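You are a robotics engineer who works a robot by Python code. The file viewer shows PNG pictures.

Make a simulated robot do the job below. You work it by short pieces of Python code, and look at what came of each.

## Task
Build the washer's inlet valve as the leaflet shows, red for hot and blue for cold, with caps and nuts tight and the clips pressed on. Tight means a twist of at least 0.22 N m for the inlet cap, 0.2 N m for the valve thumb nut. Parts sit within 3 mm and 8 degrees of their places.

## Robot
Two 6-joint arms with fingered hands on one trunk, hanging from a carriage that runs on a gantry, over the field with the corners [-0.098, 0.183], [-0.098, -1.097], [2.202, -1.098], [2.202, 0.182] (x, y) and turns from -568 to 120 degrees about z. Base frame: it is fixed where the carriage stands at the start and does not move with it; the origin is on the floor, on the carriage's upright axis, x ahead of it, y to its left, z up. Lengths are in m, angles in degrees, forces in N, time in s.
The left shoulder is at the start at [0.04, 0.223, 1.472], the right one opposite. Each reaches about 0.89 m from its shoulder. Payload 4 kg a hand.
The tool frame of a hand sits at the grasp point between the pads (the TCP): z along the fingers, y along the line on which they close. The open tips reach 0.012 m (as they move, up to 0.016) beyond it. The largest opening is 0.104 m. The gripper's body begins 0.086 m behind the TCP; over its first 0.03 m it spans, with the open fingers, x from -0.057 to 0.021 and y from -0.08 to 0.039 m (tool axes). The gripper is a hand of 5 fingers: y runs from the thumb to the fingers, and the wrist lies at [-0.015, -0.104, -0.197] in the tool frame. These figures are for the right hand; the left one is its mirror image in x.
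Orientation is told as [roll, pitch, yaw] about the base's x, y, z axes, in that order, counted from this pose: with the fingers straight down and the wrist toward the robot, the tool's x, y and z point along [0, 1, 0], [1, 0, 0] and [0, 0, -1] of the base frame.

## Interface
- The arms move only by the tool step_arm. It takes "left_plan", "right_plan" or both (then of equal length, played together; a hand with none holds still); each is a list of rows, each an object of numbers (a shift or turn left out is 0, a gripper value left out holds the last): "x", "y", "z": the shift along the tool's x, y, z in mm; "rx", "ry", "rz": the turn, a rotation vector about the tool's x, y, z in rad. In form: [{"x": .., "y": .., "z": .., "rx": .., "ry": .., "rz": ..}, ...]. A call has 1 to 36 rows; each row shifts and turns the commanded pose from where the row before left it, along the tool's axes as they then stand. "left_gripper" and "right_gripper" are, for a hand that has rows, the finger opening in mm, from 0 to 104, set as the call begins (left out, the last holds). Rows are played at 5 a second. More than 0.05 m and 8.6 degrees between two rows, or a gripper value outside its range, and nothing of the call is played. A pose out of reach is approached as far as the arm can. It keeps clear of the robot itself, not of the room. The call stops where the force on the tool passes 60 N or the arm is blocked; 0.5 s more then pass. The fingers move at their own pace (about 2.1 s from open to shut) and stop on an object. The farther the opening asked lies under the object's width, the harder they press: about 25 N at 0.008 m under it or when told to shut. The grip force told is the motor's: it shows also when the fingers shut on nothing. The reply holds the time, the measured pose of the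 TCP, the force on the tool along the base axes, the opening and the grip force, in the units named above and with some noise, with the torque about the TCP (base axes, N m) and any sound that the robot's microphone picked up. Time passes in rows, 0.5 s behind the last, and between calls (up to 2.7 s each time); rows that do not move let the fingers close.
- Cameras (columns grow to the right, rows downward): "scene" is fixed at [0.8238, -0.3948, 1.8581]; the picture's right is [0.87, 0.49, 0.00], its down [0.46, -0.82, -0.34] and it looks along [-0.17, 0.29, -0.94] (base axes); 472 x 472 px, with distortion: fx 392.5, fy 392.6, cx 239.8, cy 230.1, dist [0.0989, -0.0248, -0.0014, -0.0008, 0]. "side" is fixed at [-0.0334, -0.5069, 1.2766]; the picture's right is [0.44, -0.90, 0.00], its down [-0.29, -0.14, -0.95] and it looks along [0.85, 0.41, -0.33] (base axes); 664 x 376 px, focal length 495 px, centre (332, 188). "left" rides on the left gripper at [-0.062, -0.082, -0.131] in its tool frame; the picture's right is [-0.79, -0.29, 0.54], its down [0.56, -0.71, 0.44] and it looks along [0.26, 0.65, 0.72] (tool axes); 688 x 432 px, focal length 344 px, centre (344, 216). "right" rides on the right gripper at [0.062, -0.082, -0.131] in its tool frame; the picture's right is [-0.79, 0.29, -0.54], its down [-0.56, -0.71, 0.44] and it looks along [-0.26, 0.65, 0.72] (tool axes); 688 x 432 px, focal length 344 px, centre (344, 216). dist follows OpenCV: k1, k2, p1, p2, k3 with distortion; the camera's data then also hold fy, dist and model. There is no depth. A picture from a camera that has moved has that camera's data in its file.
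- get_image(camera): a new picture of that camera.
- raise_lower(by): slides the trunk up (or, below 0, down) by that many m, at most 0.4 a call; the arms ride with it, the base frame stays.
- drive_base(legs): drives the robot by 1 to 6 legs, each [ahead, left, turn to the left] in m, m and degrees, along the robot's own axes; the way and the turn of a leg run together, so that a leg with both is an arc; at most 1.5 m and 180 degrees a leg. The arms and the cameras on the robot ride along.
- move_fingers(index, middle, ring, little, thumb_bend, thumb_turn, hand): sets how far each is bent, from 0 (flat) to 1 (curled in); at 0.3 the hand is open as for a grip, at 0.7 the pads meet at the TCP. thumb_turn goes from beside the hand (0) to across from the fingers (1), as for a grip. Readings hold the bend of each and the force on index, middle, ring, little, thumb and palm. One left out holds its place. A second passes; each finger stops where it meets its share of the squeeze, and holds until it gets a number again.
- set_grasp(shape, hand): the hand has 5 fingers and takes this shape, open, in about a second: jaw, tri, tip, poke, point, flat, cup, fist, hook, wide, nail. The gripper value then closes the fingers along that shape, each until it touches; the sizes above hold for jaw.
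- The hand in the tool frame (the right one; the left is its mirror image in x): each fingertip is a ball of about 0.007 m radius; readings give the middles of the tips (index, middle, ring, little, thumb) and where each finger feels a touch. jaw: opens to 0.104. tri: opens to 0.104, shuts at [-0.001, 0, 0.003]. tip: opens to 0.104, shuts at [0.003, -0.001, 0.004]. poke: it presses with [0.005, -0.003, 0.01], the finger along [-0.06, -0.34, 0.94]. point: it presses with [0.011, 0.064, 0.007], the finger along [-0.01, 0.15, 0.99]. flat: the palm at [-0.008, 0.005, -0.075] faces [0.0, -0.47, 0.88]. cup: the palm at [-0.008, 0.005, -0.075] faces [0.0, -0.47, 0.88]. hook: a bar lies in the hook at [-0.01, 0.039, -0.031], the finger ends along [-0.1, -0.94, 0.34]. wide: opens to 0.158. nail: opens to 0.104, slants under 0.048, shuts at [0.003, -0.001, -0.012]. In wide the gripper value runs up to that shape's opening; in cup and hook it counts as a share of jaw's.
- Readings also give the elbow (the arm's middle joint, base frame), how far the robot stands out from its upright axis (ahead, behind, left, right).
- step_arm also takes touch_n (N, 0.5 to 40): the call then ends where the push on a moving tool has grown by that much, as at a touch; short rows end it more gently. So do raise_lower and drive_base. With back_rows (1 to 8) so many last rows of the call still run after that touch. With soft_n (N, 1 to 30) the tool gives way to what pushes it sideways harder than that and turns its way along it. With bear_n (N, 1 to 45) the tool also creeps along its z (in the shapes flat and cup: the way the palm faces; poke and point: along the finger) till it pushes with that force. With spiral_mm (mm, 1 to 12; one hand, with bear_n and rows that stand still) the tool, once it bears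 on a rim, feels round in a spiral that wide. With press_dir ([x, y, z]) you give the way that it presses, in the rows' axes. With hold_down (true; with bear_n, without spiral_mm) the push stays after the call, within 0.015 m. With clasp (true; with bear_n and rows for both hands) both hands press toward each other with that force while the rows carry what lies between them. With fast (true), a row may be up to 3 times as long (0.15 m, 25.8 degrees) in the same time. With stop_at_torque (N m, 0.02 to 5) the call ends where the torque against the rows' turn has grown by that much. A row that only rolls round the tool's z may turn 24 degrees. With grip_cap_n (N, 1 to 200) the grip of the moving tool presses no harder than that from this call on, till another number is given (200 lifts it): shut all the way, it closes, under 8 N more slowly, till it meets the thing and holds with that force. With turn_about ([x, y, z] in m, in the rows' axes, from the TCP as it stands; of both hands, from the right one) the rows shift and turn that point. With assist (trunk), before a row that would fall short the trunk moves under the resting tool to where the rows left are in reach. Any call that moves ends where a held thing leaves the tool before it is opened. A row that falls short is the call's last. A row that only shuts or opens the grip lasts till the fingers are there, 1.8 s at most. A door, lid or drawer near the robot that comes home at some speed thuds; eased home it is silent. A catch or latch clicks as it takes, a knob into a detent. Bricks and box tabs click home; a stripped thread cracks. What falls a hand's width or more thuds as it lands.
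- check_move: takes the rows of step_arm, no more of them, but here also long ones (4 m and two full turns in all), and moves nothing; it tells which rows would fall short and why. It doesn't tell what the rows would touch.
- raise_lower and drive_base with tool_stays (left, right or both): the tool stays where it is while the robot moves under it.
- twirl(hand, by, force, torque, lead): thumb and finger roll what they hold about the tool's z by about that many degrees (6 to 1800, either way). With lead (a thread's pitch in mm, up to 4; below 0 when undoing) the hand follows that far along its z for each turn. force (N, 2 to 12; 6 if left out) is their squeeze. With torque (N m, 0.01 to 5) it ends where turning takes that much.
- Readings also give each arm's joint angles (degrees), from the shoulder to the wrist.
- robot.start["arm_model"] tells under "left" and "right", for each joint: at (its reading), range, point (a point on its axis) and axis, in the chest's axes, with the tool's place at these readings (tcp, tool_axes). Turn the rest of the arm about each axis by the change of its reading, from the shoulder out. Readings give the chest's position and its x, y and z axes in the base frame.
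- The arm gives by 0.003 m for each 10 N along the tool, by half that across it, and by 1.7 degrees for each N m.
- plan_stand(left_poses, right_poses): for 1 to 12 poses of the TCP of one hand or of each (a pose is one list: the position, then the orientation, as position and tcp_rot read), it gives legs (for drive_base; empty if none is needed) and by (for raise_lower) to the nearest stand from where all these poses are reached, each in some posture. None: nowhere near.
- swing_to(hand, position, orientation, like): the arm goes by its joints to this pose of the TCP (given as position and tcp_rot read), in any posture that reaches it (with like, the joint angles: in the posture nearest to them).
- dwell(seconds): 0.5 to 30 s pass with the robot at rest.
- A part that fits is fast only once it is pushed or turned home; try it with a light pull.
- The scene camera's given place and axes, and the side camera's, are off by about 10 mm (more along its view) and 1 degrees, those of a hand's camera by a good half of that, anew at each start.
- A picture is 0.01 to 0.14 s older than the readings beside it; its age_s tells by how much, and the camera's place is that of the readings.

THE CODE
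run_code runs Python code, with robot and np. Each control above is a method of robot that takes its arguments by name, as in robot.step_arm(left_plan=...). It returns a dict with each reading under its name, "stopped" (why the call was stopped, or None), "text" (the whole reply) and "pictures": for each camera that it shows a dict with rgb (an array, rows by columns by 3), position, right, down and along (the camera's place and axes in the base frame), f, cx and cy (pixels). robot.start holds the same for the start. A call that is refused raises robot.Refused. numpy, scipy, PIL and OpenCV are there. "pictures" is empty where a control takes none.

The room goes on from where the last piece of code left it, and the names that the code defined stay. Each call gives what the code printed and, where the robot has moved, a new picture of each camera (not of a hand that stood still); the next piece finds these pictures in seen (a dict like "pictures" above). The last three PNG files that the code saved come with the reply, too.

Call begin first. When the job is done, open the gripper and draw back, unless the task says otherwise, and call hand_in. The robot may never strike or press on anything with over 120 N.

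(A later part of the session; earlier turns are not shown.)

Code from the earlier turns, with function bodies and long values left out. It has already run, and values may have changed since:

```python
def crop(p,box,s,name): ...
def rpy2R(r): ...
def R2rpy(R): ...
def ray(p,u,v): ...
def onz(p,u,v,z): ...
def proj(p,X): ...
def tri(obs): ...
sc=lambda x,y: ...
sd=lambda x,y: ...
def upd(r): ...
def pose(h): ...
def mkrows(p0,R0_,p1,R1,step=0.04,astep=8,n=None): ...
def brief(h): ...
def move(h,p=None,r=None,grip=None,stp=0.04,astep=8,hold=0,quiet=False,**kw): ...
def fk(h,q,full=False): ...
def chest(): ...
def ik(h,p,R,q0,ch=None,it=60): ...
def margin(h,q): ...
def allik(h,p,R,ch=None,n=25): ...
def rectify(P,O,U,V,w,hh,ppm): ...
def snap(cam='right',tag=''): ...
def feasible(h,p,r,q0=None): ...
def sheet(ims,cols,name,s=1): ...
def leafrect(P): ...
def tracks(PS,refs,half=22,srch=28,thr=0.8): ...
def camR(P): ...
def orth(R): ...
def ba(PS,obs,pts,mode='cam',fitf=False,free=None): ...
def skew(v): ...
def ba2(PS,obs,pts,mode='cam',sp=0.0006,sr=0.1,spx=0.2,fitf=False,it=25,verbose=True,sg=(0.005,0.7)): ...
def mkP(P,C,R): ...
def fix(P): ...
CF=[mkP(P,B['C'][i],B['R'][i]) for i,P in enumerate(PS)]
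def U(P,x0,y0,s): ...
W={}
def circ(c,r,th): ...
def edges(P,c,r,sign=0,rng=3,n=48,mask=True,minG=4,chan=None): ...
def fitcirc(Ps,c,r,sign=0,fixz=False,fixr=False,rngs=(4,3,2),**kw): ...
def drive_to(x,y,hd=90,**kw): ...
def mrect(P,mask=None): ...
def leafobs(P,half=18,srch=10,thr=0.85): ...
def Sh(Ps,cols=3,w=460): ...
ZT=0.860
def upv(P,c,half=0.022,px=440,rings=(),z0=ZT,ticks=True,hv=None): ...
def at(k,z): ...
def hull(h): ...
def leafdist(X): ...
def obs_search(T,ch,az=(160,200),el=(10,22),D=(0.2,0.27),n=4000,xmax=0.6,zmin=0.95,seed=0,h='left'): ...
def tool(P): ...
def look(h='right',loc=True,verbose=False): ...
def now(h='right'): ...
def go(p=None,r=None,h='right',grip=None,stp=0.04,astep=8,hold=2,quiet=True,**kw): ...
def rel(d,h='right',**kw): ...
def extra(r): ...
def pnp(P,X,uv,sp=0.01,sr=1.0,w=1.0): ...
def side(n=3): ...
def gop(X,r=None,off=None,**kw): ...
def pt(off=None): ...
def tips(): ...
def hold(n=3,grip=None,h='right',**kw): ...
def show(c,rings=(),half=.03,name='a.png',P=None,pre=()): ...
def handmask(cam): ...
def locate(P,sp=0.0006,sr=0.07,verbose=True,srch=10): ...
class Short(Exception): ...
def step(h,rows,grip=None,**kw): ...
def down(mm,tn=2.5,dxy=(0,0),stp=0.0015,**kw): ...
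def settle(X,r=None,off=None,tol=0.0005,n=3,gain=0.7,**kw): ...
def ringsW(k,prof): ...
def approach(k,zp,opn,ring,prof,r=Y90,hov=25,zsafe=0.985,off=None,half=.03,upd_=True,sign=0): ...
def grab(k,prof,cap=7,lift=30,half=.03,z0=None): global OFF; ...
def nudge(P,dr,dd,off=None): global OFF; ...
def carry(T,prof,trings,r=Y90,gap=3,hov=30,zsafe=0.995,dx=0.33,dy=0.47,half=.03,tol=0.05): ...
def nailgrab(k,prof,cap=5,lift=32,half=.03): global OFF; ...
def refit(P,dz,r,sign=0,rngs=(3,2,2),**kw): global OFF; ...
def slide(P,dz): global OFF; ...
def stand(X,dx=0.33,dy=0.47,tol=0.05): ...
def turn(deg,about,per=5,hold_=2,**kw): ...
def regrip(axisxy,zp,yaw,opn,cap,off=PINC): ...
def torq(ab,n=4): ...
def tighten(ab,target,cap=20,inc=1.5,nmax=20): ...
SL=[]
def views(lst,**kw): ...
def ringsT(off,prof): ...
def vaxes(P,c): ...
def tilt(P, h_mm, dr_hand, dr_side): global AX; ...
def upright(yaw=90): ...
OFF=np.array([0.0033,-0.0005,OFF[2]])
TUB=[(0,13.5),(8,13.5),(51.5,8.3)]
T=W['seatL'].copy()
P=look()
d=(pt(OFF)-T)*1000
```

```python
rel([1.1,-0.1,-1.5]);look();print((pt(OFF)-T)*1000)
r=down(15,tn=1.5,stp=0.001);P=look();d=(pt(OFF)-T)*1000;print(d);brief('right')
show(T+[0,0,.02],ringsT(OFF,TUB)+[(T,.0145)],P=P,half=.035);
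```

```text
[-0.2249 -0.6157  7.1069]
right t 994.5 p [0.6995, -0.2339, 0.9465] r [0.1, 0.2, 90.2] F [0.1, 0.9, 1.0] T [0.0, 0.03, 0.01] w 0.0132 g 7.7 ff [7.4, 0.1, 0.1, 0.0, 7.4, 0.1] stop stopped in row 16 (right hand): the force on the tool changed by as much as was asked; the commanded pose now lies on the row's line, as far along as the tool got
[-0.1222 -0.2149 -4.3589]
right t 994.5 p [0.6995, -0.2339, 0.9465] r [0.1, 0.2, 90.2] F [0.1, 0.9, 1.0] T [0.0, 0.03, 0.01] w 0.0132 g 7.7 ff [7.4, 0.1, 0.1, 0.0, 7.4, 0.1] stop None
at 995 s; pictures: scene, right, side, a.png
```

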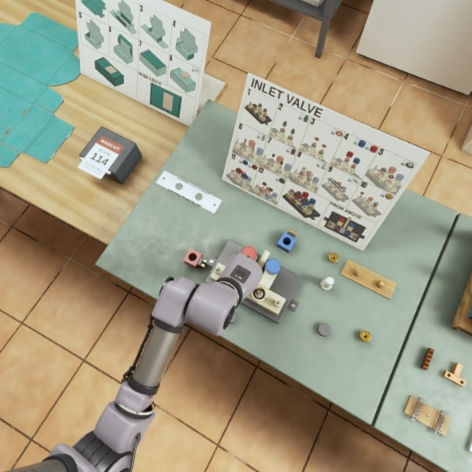

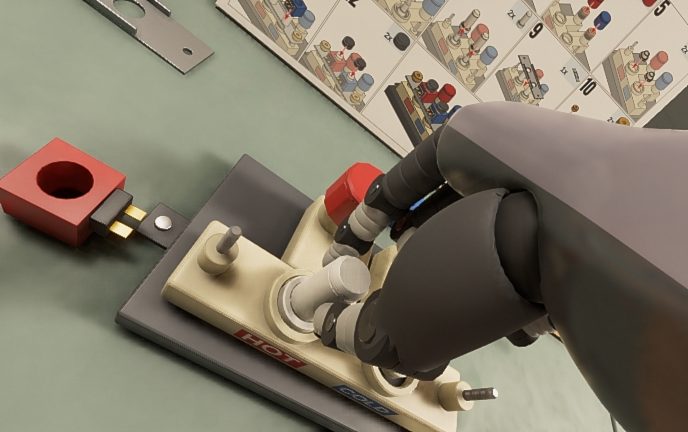

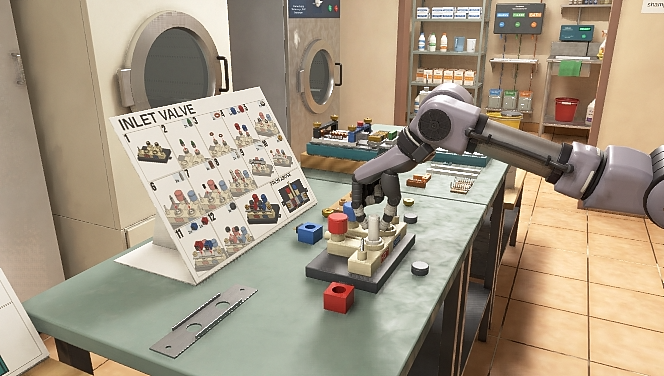

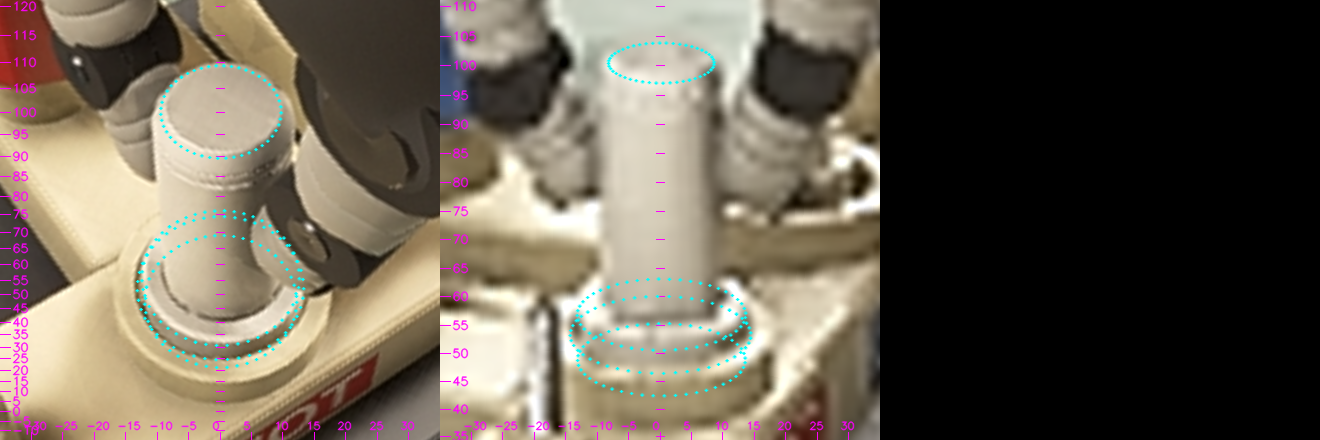

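```python
hold(6,34);rel([0,0,55],stp=0.01);P=look()
show(T+[0,0,.022],[(T+[0,0,.047],.0083),(T+[0,0,.0036],.0135)],P=P,half=.035,name='c.png')
stand(W['tubeB'],dx=0.34,dy=0.48);look()
approach('tubeB',35,34,(51.5,8.3),TUB,zsafe=0.995,half=.035,hov=32,off=np.array([0.0036,-0.0005,0.0036]));brief('right')
```

```text
base [0.5528, -0.7147, 1.4136] None
base [0.5529, -0.6049, 1.4138] None
fit shift [ 0.08 -0.21 -0.  ] res 0.3
settled err mm [-0.17  0.48  0.31] rpy [ 0.09  0.09 89.72]
settled err mm [ 0.5   0.24 -0.25] rpy [ 0.1   0.1  89.74]
(array([0.0084, 0.023 , 0.0049]), array([ 0.0006, -0.0247,  0.0036]))
right t 1010.0 p [0.8977, -0.1244, 0.8982] r [0.1, 0.1, 89.7] F [0.1, -0.2, 0.0] T [-0.02, -0.01, 0.01] w 0.0319 g 0.1 ff [0.1, 0.0, 0.1, 0.1, 0.0, 0.0] stop None
at 1010 s; pictures: scene, right, left, side, c.png, a.png
```

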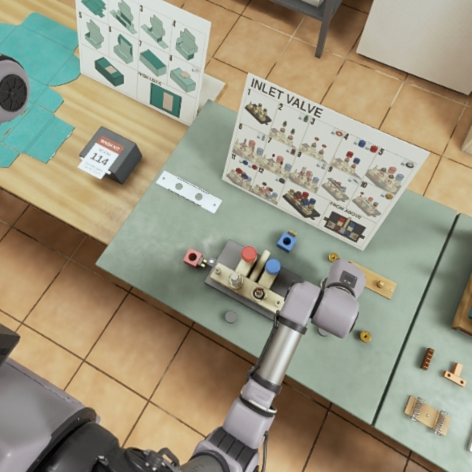

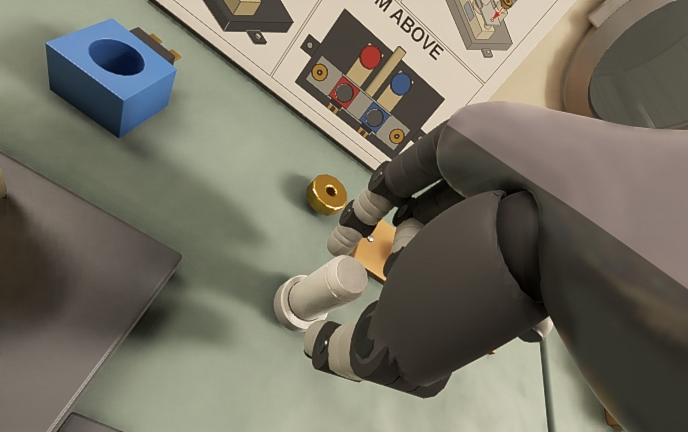

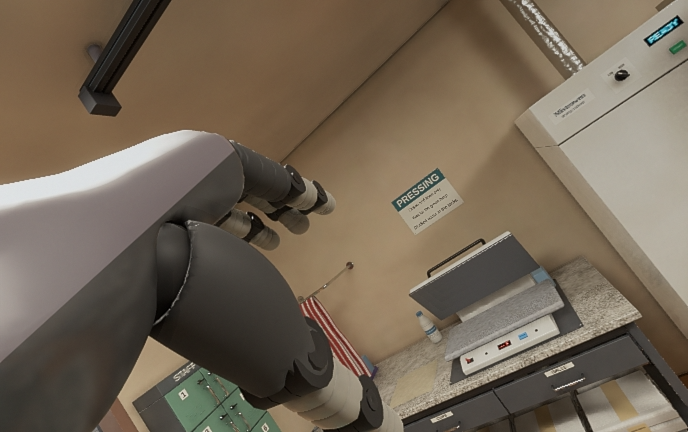

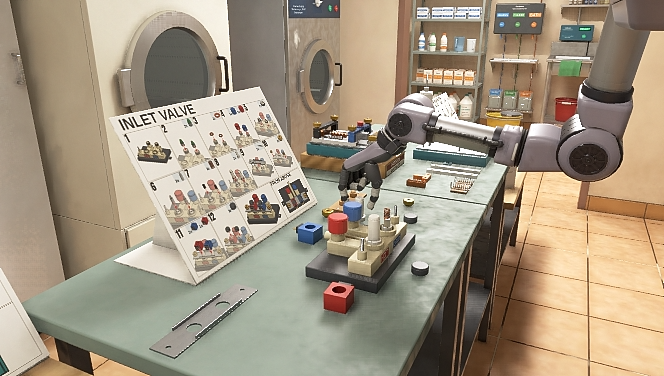

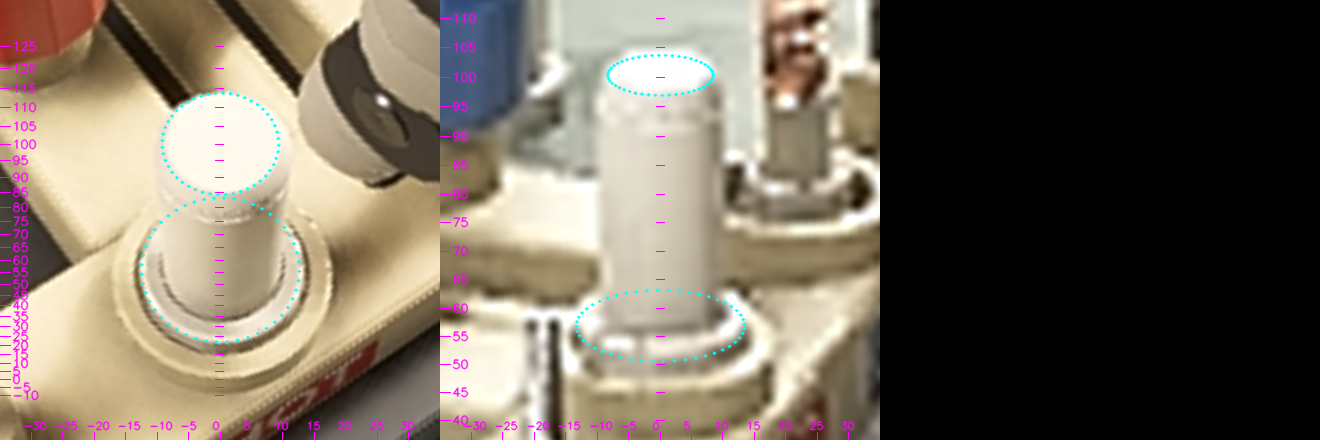

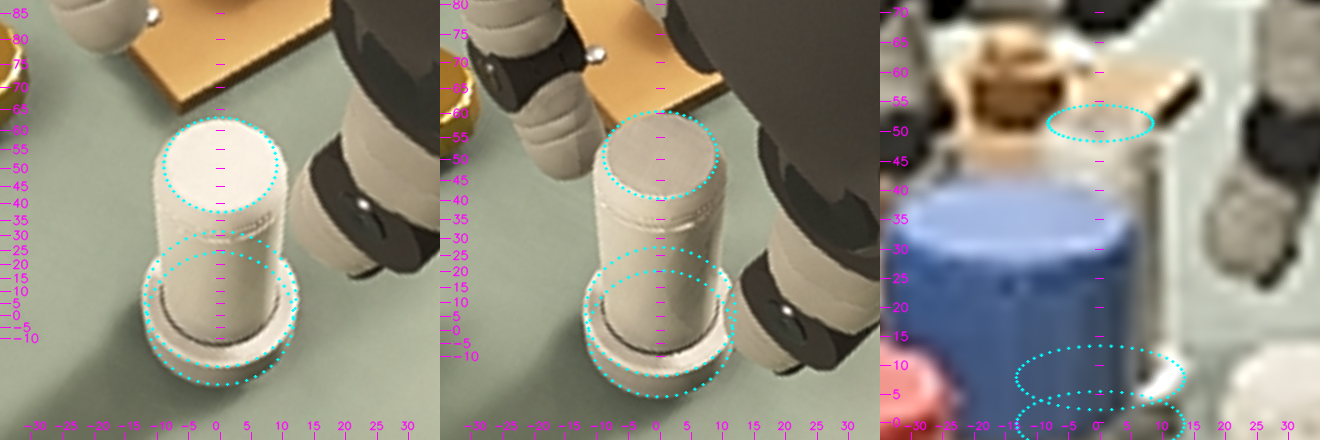

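```python
P=grab('tubeB',TUB,cap=7,half=.035)
T=W['sprR'].copy()
P=carry(T,TUB,[(T,.0059)],zsafe=1.02,dx=0.34,dy=0.48,half=.035,gap=6,hov=18)
show(T+[0,0,.028],ringsT(OFF,TUB)+[(T,.0059)],P=P,half=.038,name='c.png');
```

```text
right t 1012.4 p [0.8963, -0.1249, 0.8981] r [0.1, 0.1, 89.7] F [-0.1, -0.4, -0.5] T [0.04, 0.0, 0.01] w 0.0129 g 7.2 ff [6.8, 0.0, 0.0, 0.0, 6.7, 0.1] stop None
(array([0.0058, 0.0103, 0.0049]), array([-0.0006, -0.0166,  0.0021])) ['right_touch: [[0.0048, 0.0059, 0.004], -, -, -, [0.0014, -0.0123, 0.0025]]']
OFF [ 0.004  -0.0006  0.0384]
right t 1013.7 p [0.8964, -0.125, 0.93] r [0.0, 0.1, 89.7] F [0.2, 0.0, 0.3] T [-0.02, -0.03, -0.01] w 0.0129 g 6.8 ff [6.8, 0.0, 0.1, 0.0, 6.8, 0.0] stop None
base [0.5527, -0.7156, 1.4153] None
base [0.4201, -0.7144, 1.4139] None
loc n 73 2 d [-0.52 -0.26  0.58] [ 0.04  0.01 -0.12]
settled err mm [0.28 0.02 0.25] rpy [ 0.07  0.03 90.13]
settled err mm [-0.15 -0.43 -0.08] rpy [ 0.06  0.07 90.15]
right t 1022.3 p [0.7635, -0.2347, 0.9943] r [0.1, 0.1, 90.3] F [0.2, 0.2, -1.3] T [0.04, -0.01, 0.01] w 0.012 g 7.4 ff [7.2, 0.0, 0.1, 0.0, 7.1, 0.0] stop None
at 1022 s; pictures: scene, right, left, side, b.png, a.png, c.png
```

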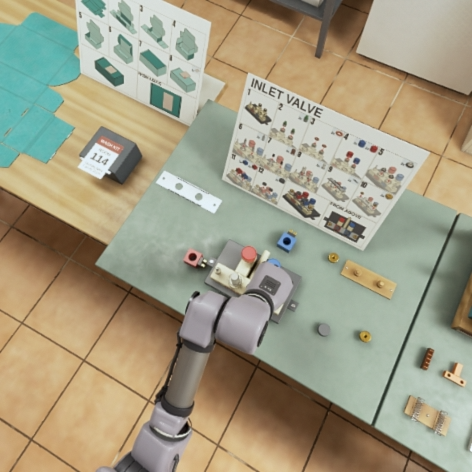

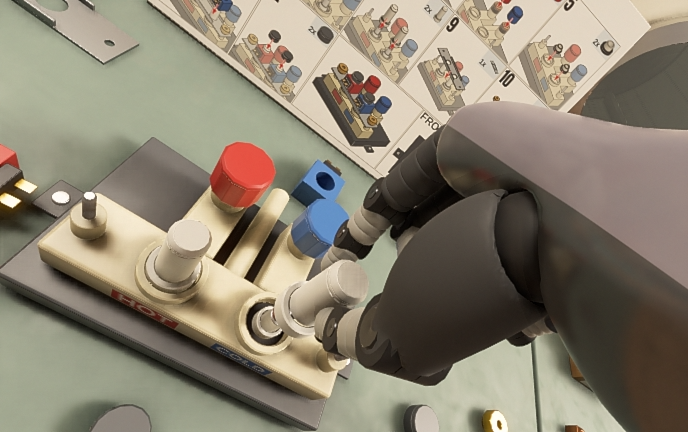

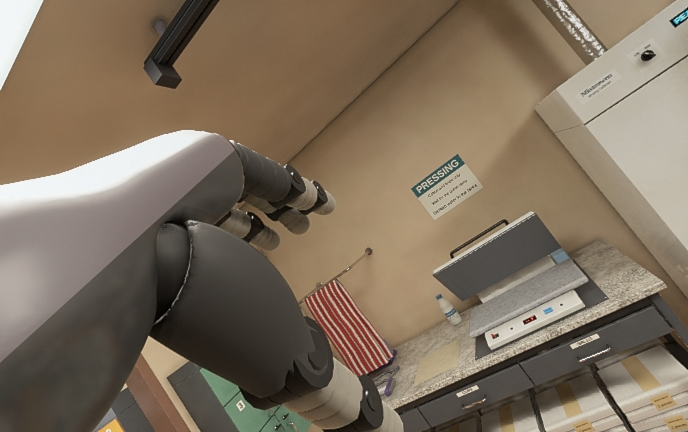

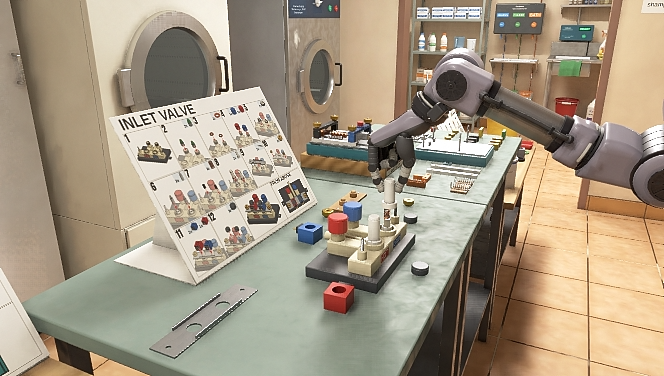

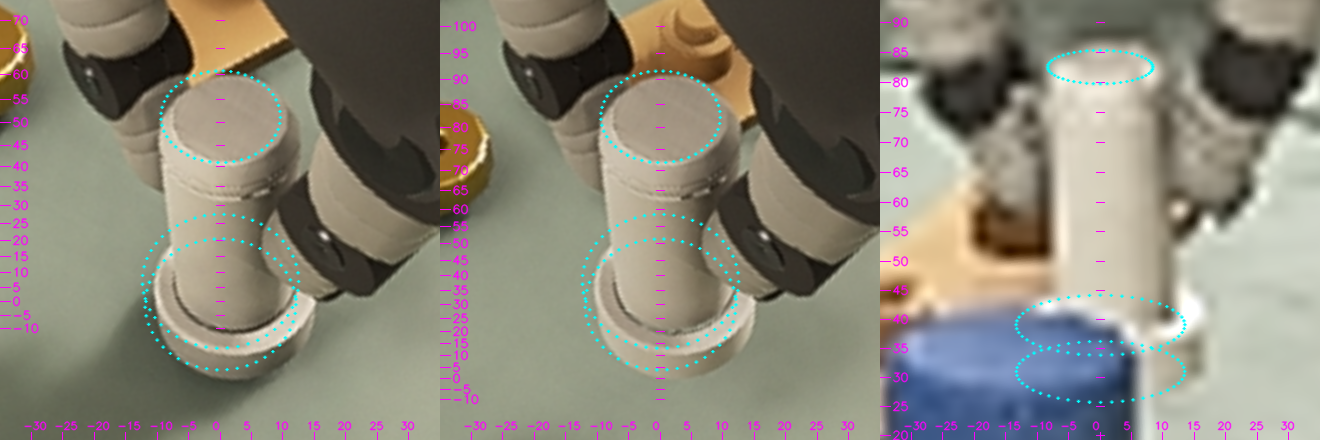

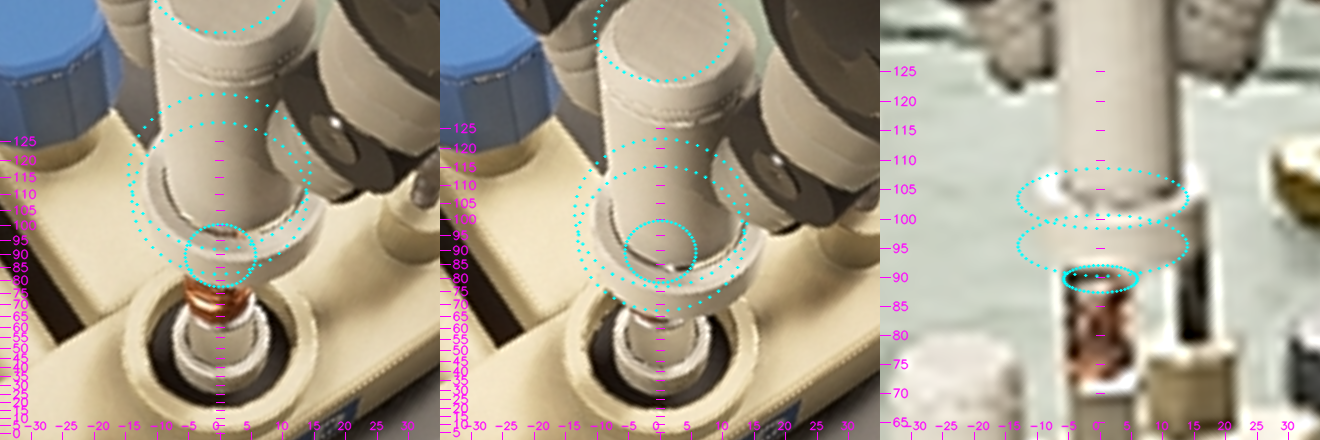

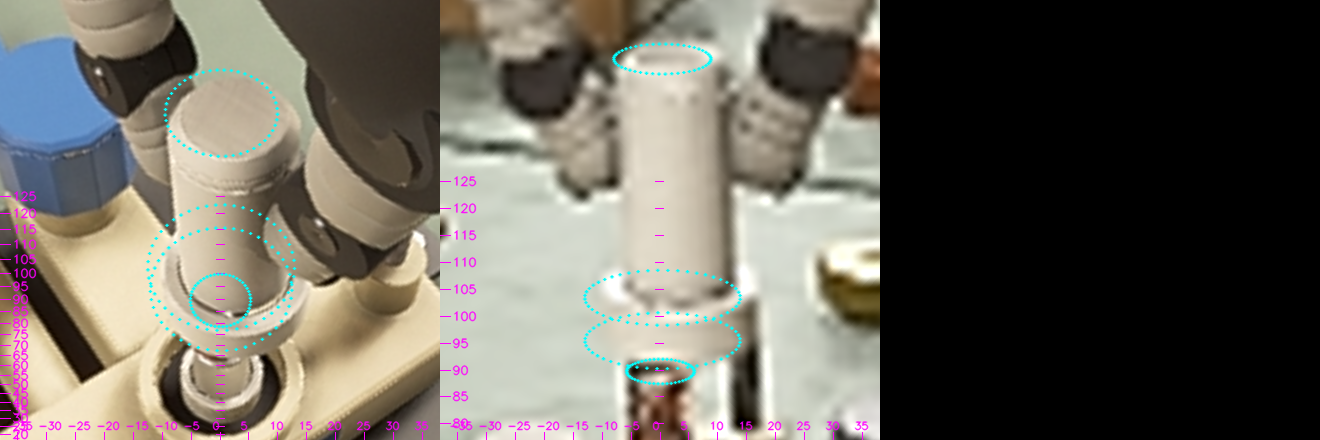

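```python
nudge(P,2.6,1.8);tilt(P,50,-1.0,-1.7)
Ru=upright();print(R2rpy(Ru))
gop(T+[0,0,.006],Ru,OFF,stp=0.003,astep=1.5);P=settle(T+[0,0,.005],None,OFF,tol=0.0004)
show(T+[0,0,.025],ringsT(OFF,TUB)+[(T,.0059)],P=P,half=.036);brief('right')
```

```text
OFF [ 0.0031 -0.0038  0.0384]
AX [-0.0019  0.0365 -0.9993] 2.0943865785410924
[-0.111  -2.0914 90.002 ]
settled err mm [ 0.2  -0.16 -0.65] rpy [-0.41 -2.   89.67]
right t 1025.4 p [0.7624, -0.2326, 0.9921] r [-0.3, -2.0, 89.6] F [1.0, 1.6, -0.6] T [0.0, 0.0, 0.0] w 0.0113 g 7.3 ff [7.0, 0.0, 0.0, 0.1, 7.0, 0.0] stop None
at 1025 s; pictures: scene, side, a.png
```

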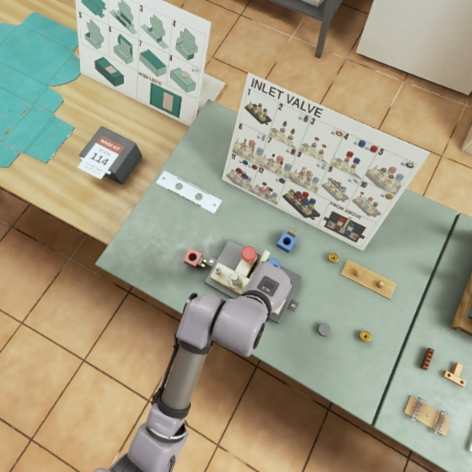

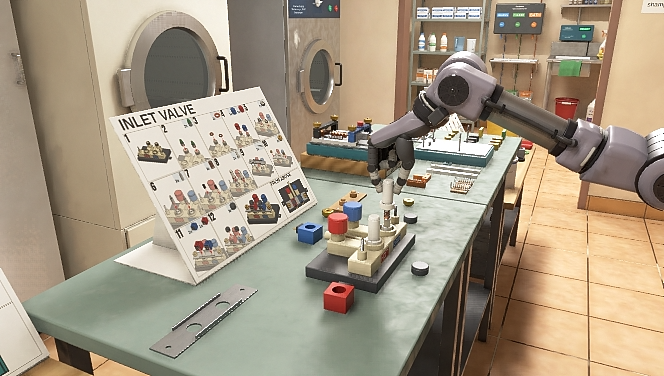

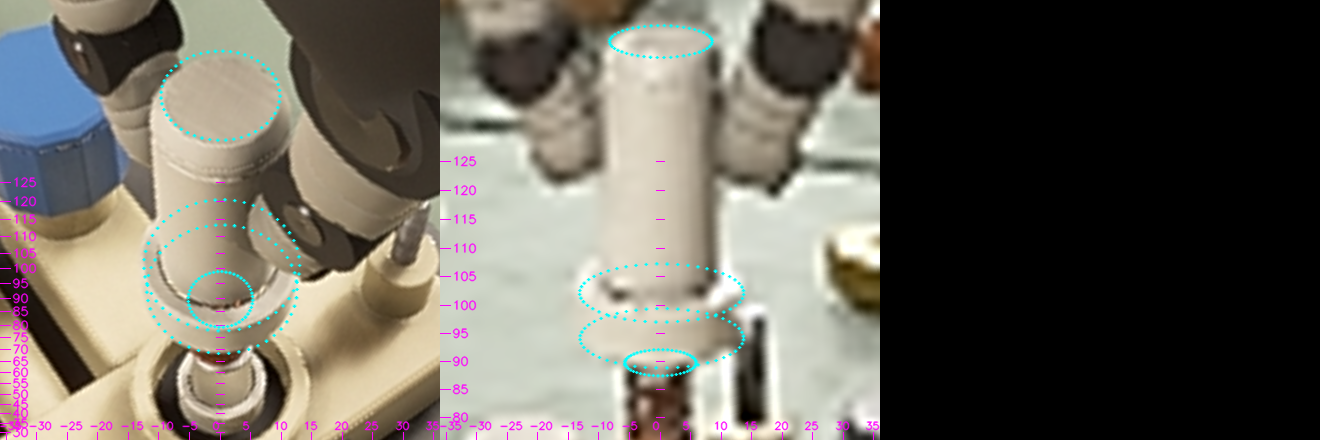

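```python
T=W['seatR'].copy()
r=down(32,tn=1.3,stp=0.0012,dxy=(-0.1,0.3));P=look();d=(pt(OFF)-T)*1000;print(d)
if not r['stopped']:
    e=np.array([0,-0.3])-d[:2];rel([e[0]*.8,e[1]*.8,-1.5]);look();print((pt(OFF)-T)*1000)
    r=down(15,tn=1.5,stp=0.001);P=look();d=(pt(OFF)-T)*1000;print(d)
show(T+[0,0,.02],ringsT(OFF,TUB)+[(T,.0145)],P=P,half=.035);
```

```text
right t 1031.5 p [0.762, -0.2316, 0.9618] r [-0.3, -2.0, 89.6] F [0.4, 0.2, 0.3] T [-0.02, 0.01, -0.04] w 0.011 g 6.6 ff [7.0, 0.1, 0.0, 0.0, 7.2, 0.0] stop stopped in row 27 (right hand): the force on the tool changed by as much as was asked; the commanded pose now lies on the row's line, as far along as the tool got
[0.2399 0.5025 9.8825]
at 1032 s; pictures: scene, right, side, a.png
```

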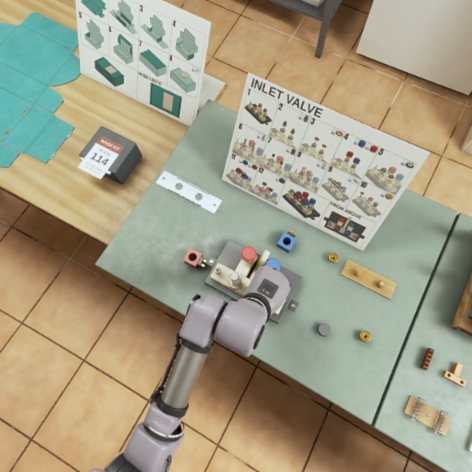

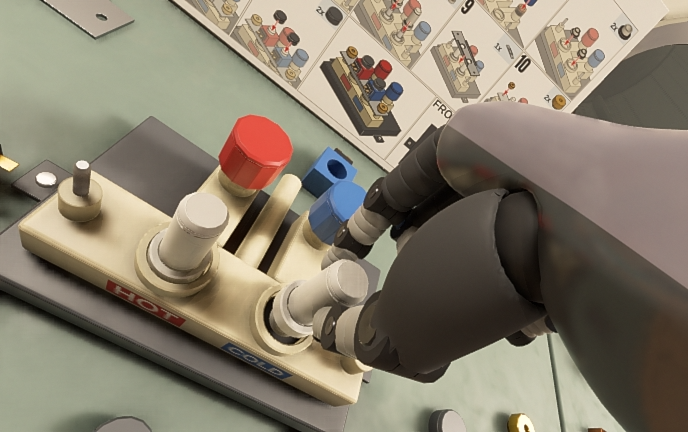

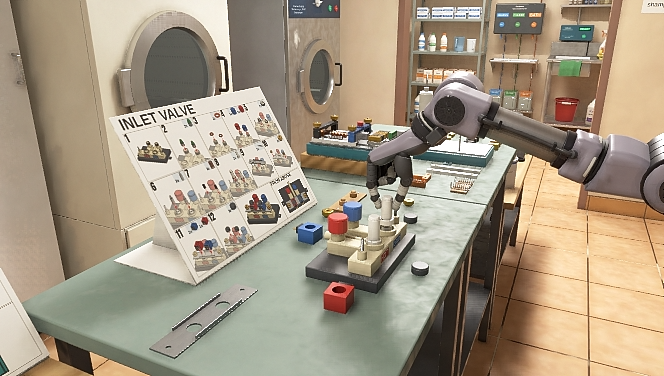

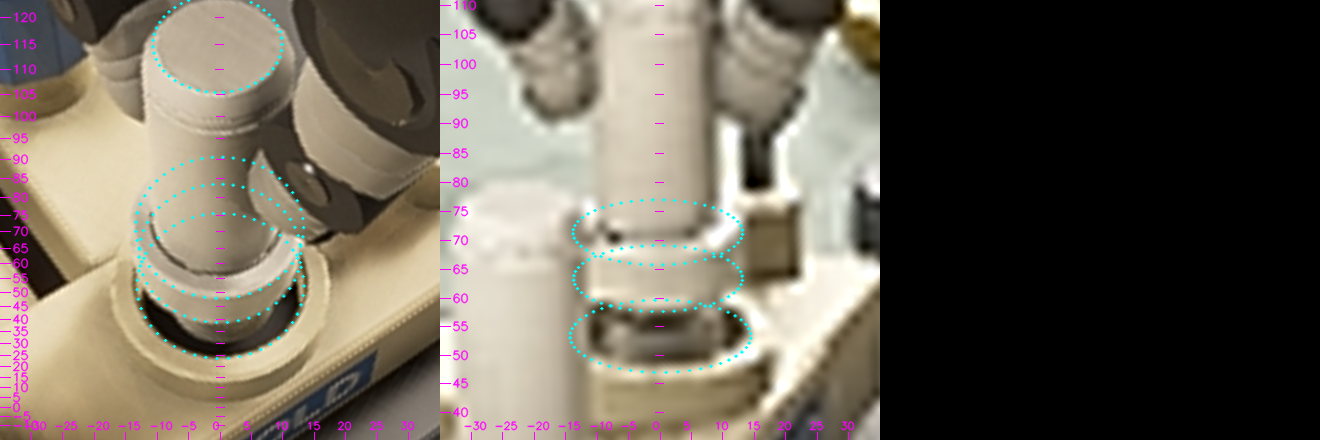

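```python
rel([-0.3,-0.7,0]);look();print((pt(OFF)-T)*1000)
r=down(17,tn=1.6,stp=0.001);P=look();d=(pt(OFF)-T)*1000;print(d)
show(T+[0,0,.02],ringsT(OFF,TUB)+[(T,.0145)],P=P,half=.035);
```

```text
[-0.044  -0.8742  9.6721]
right t 1036.6 p [0.7632, -0.2313, 0.9477] r [-0.3, -2.0, 89.6] F [-1.2, -0.4, 0.6] T [-0.02, 0.01, -0.03] w 0.0103 g 7.0 ff [7.1, 0.1, 0.0, 0.1, 7.3, 0.0] stop stopped in row 18 (right hand): the force on the tool changed by as much as was asked; the commanded pose now lies on the row's line, as far along as the tool got
[ 1.0744  0.9593 -3.8919]
at 1037 s; pictures: scene, right, side, a.png
```

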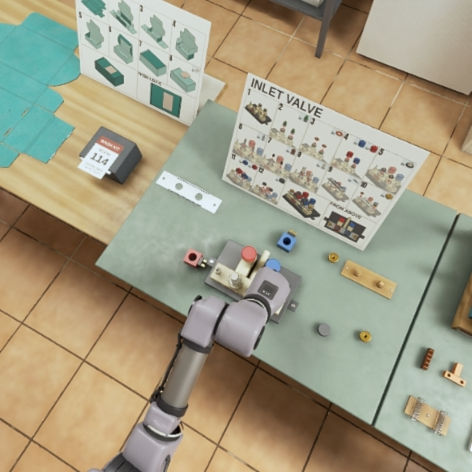

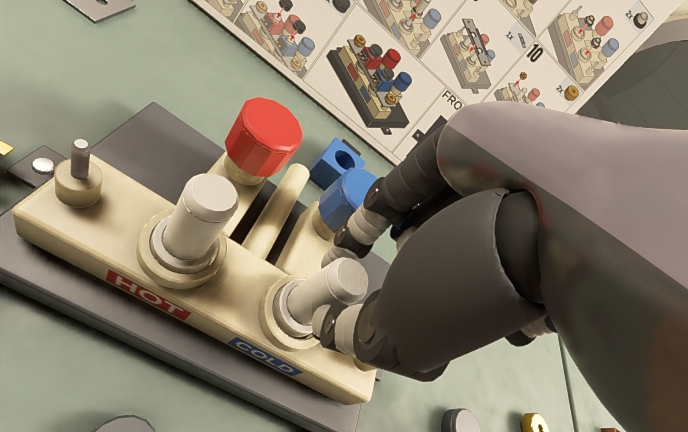

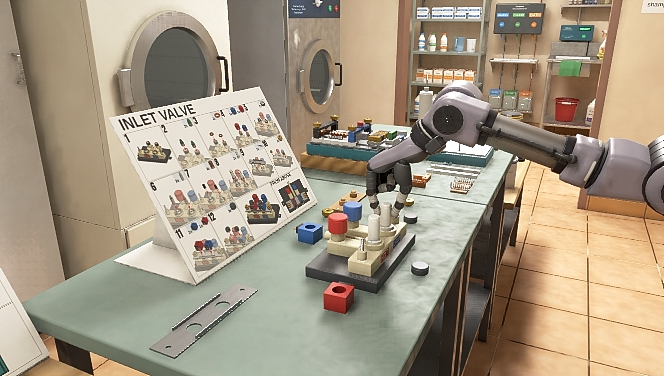

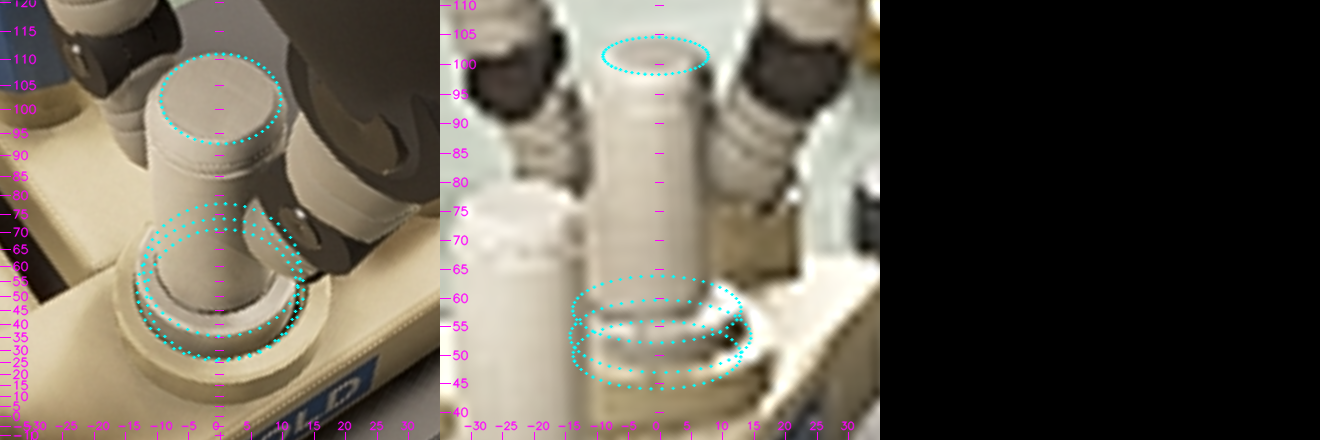

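```python
rel([-0.7,-0.9,0.2]);look();print((pt(OFF)-T)*1000)
hold(6,34);rel([0,0,55],stp=0.01);P=look();AX=np.array([0,0,-1.])
VR=[P]+views([([0.80,-0.245,1.005],[0,0,90]),([0.79,-0.26,1.005],[0,0,60]),([0.78,-0.19,1.01],[0,0,120]),([0.74,-0.22,1.01],[0,0,90])])
for k in 'LR':
    c,rr,e,n=fitcirc(VR,W['seat'+k]+[0,0,.047],.0083,0,rngs=(3,2,2));print(k,(c-W['seat'+k])*1000,rr,e,n);W['tt'+k]=c
    c2,rr,e,n=fitcirc(VR,W['seat'+k]+[0,0,.0036],.0103,0,fixz=True,rngs=(2,2));print('  foot',(c2-W['seat'+k])*1000,rr,e,n)
Q=side()
sheet([upv(P,W['tt'+k]-[0,0,.022],.034,rings=[(W['tt'+k],.0083),(W['tt'+k]-[0,0,.0435],.0135)]) for k in 'LR' for P in(VR[1],VR[3],Q)],3,'a.png')
```

```text
[-0.051  -0.5539 -4.1251]
L [-0.5524 -0.686  48.9293] 0.008073787219295052 0.4744077103097863 5
  foot [-0.849   0.1902  3.6   ] 0.010245383655474376 0.7206959001097812 5
R [-0.4197 -0.3658 48.2896] 0.008146589197990656 0.3308640311373687 5
  foot [-0.2817 -0.1882  3.6   ] 0.009965550432370457 0.6292431227392115 5
at 1048 s; pictures: scene, right, side, a.png
```

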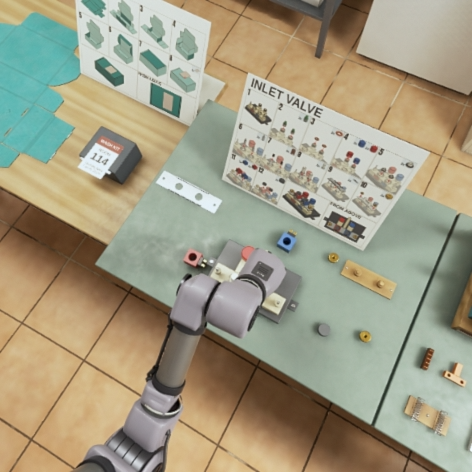

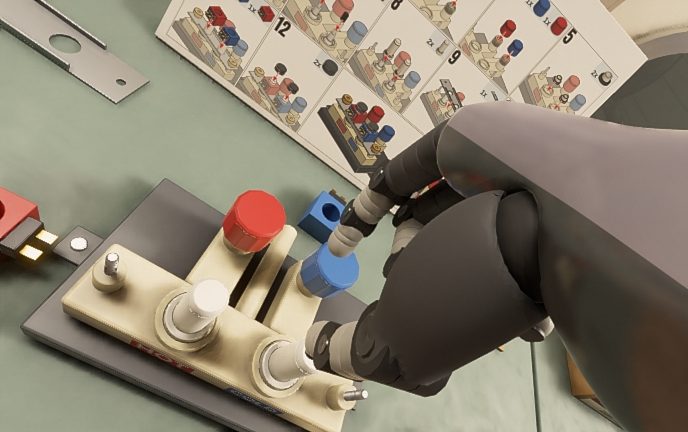

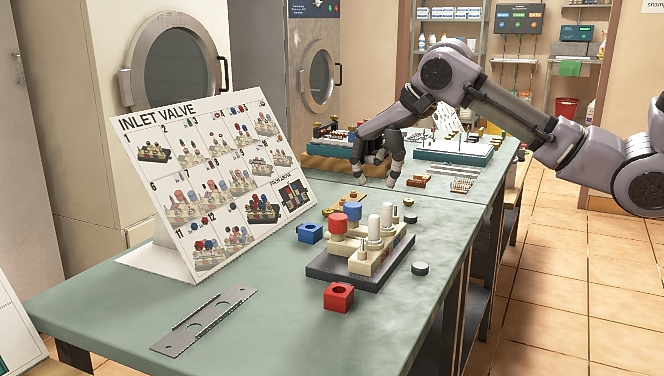

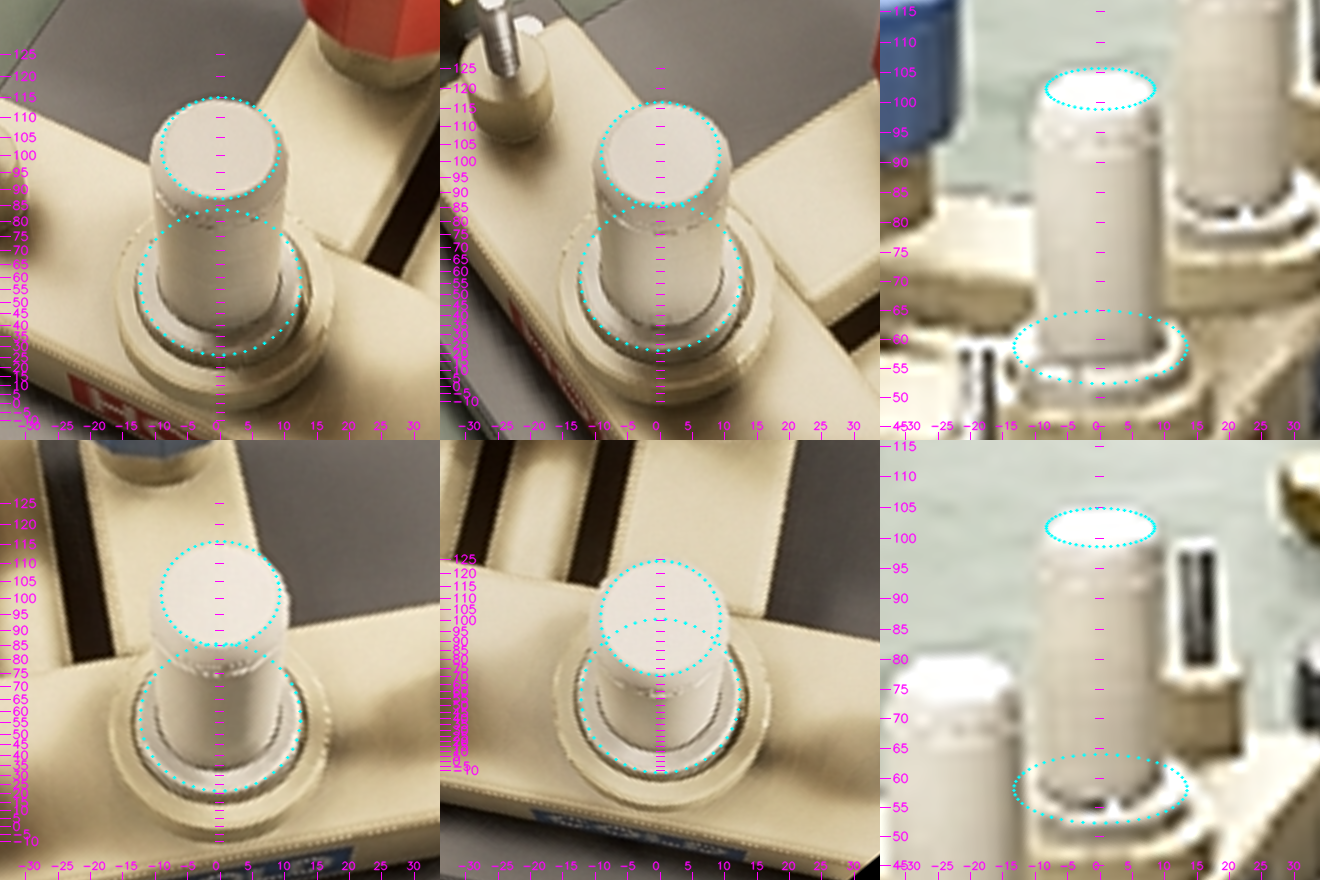

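```python
W['ph1']=np.array([0.373,-0.0702,0.8625]);W['ph2']=np.array([0.4229,-0.0709,0.8625]);W['ph3']=np.array([0.4869,-0.0716,0.8625]);W['ph4']=np.array([0.5368,-0.072,0.8625])
W['plate']=(W['ph2']+W['ph3'])/2;pa=np.degrees(np.arctan2(*(W['ph4']-W['ph1'])[[1,0]]));print(W['plate'],pa)
crop(SL[6],(70,185,370,325),4.5,'a.png');crop(SL[3],(0,0,260,135),5,'b.png')
Q=side();crop(Q,(140,280,270,365),10,'c.png')
```

```text
[ 0.4549 -0.0713  0.8625] -0.6295986084102653
at 1048 s; pictures: a.png, b.png, c.png
```

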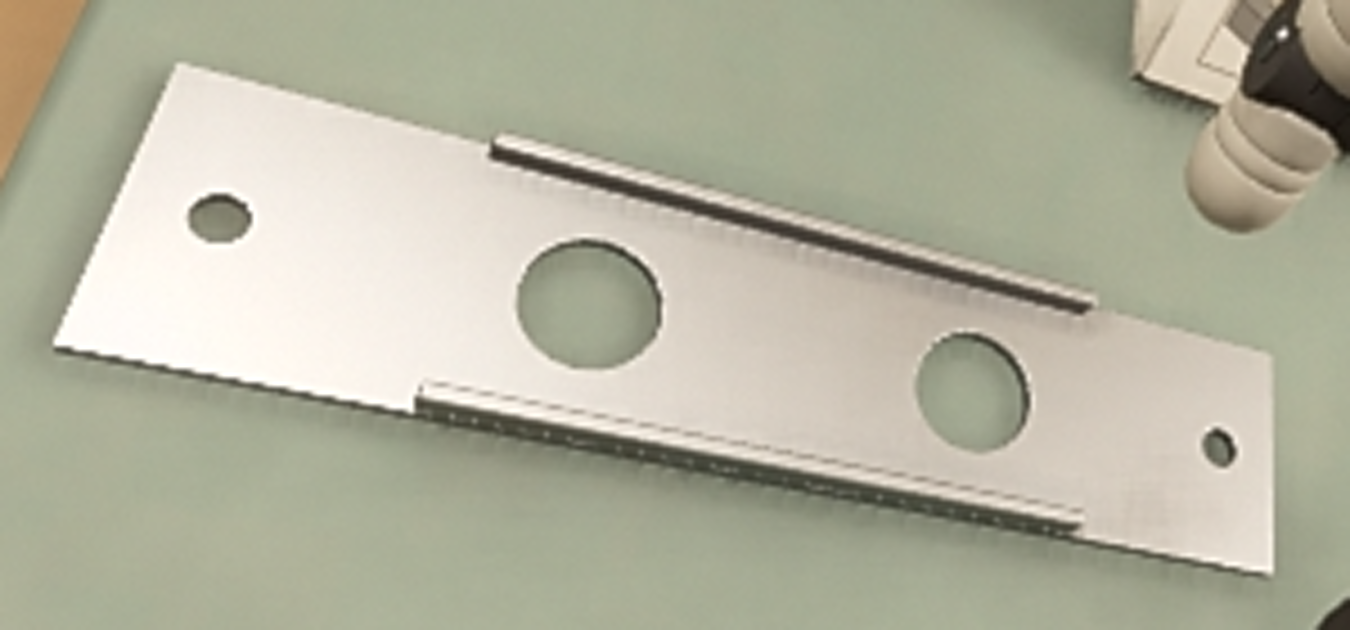

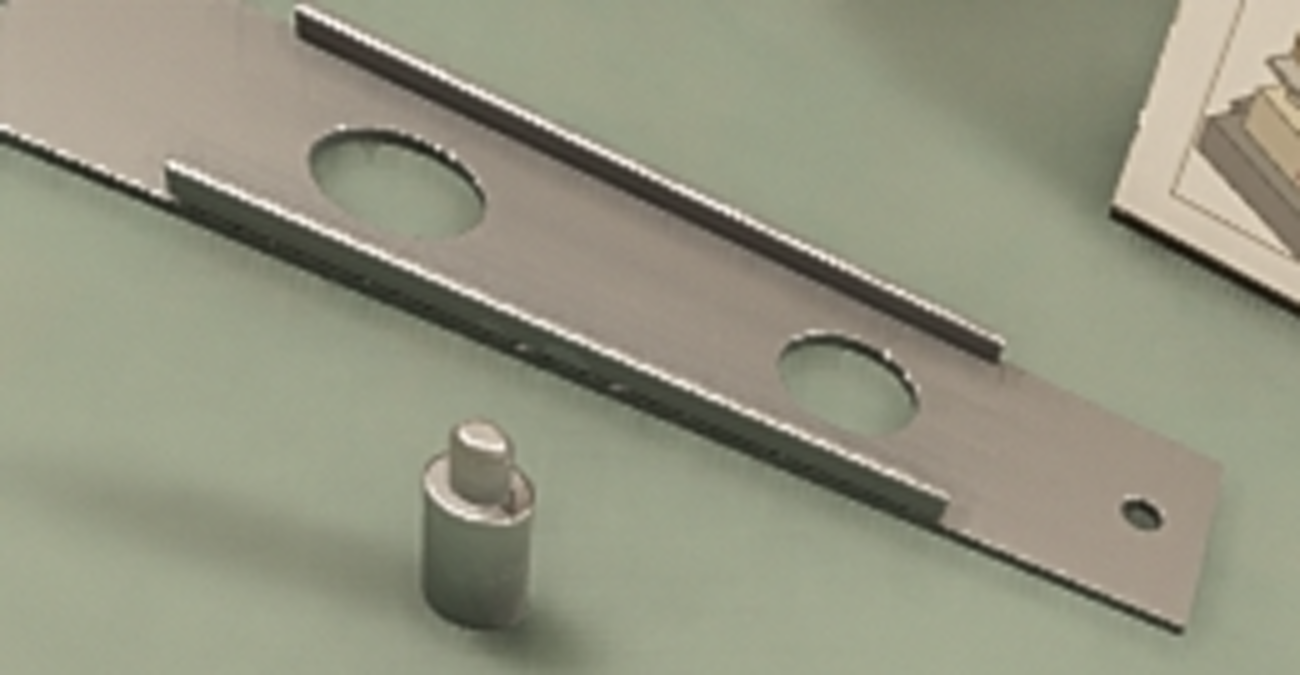

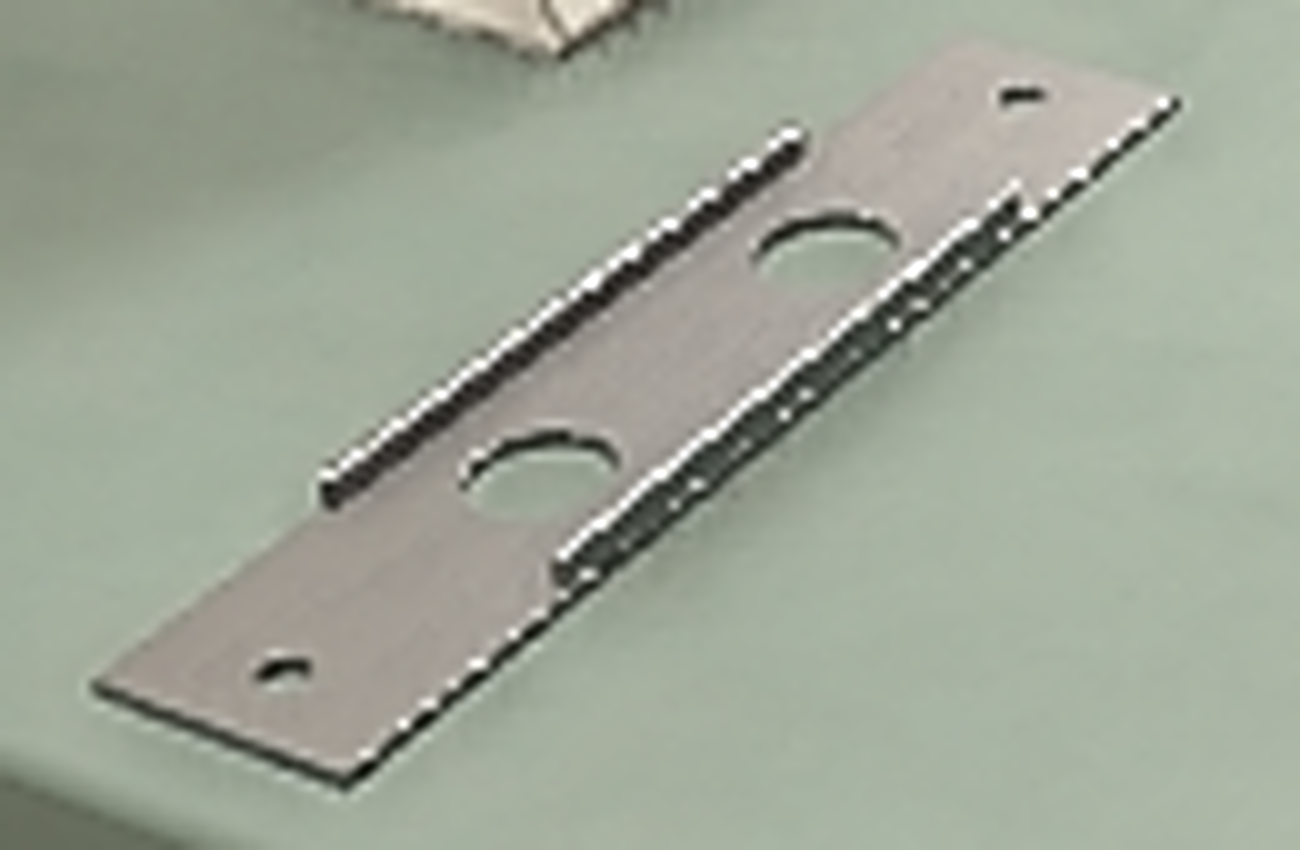

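```python
a=U(SL[6],70,185,4.5);b=U(SL[3],0,0,5);c_=U(Q,140,280,10)
for n,v in{'front lip L top':[a(415,393),b(166,168),c_(553,566)],'front lip R top':[a(1083,523),b(948,501),c_(1022,197)],'back lip L inner top':[a(490,143),b(295,13),c_(322,486)],'FL corner top':[a(54,343),c_(345,778)],'FR corner':[a(1272,571),b(1184,625),c_(1182,100)],'BR':[a(1272,355),b(1222,467),c_(965,35)],'BL':[a(178,62),c_(92,682)]}.items():
    X,e=tri(v);print(n,((X-W['plate']*[1,1,0]-[0,0,ZT])*1000).round(1),e)
for k in('studL','studR'):
    print(k,fitcirc(VR+CF[:14],np.r_[W[k][:2],0.9185],.008,0,rngs=(3,2,2)))
```

```text
front lip L top [-52.5 -19.7   6.6] [0.1, 0.2, 0.3]
front lip R top [ 51.8 -21.4   7. ] [0.5, 0.4, 0.8]
back lip L inner top [-52.2  21.3   6.5] [0.2, 0.3, 0.5]
FL corner top [-94.2 -20.3   1.7] [0.0, 0.0]
FR corner [ 93.6 -22.1   1.9] [0.6, 0.5, 1.0]
BR [94.  20.5  2.6] [0.8, 0.4, 0.7]
BL [-93.8  23.7   1.7] [0.0, 0.0]
studL (array([ 0.6453, -0.2341,  0.9195]), np.float64(0.007975755792955331), 0.43884199829712106, 11)
studR (array([ 0.8095, -0.2341,  0.9192]), np.float64(0.007991409956814523), 0.4560974329659474, 11)
at 1048 s; pictures: none, as the robot has not moved
```

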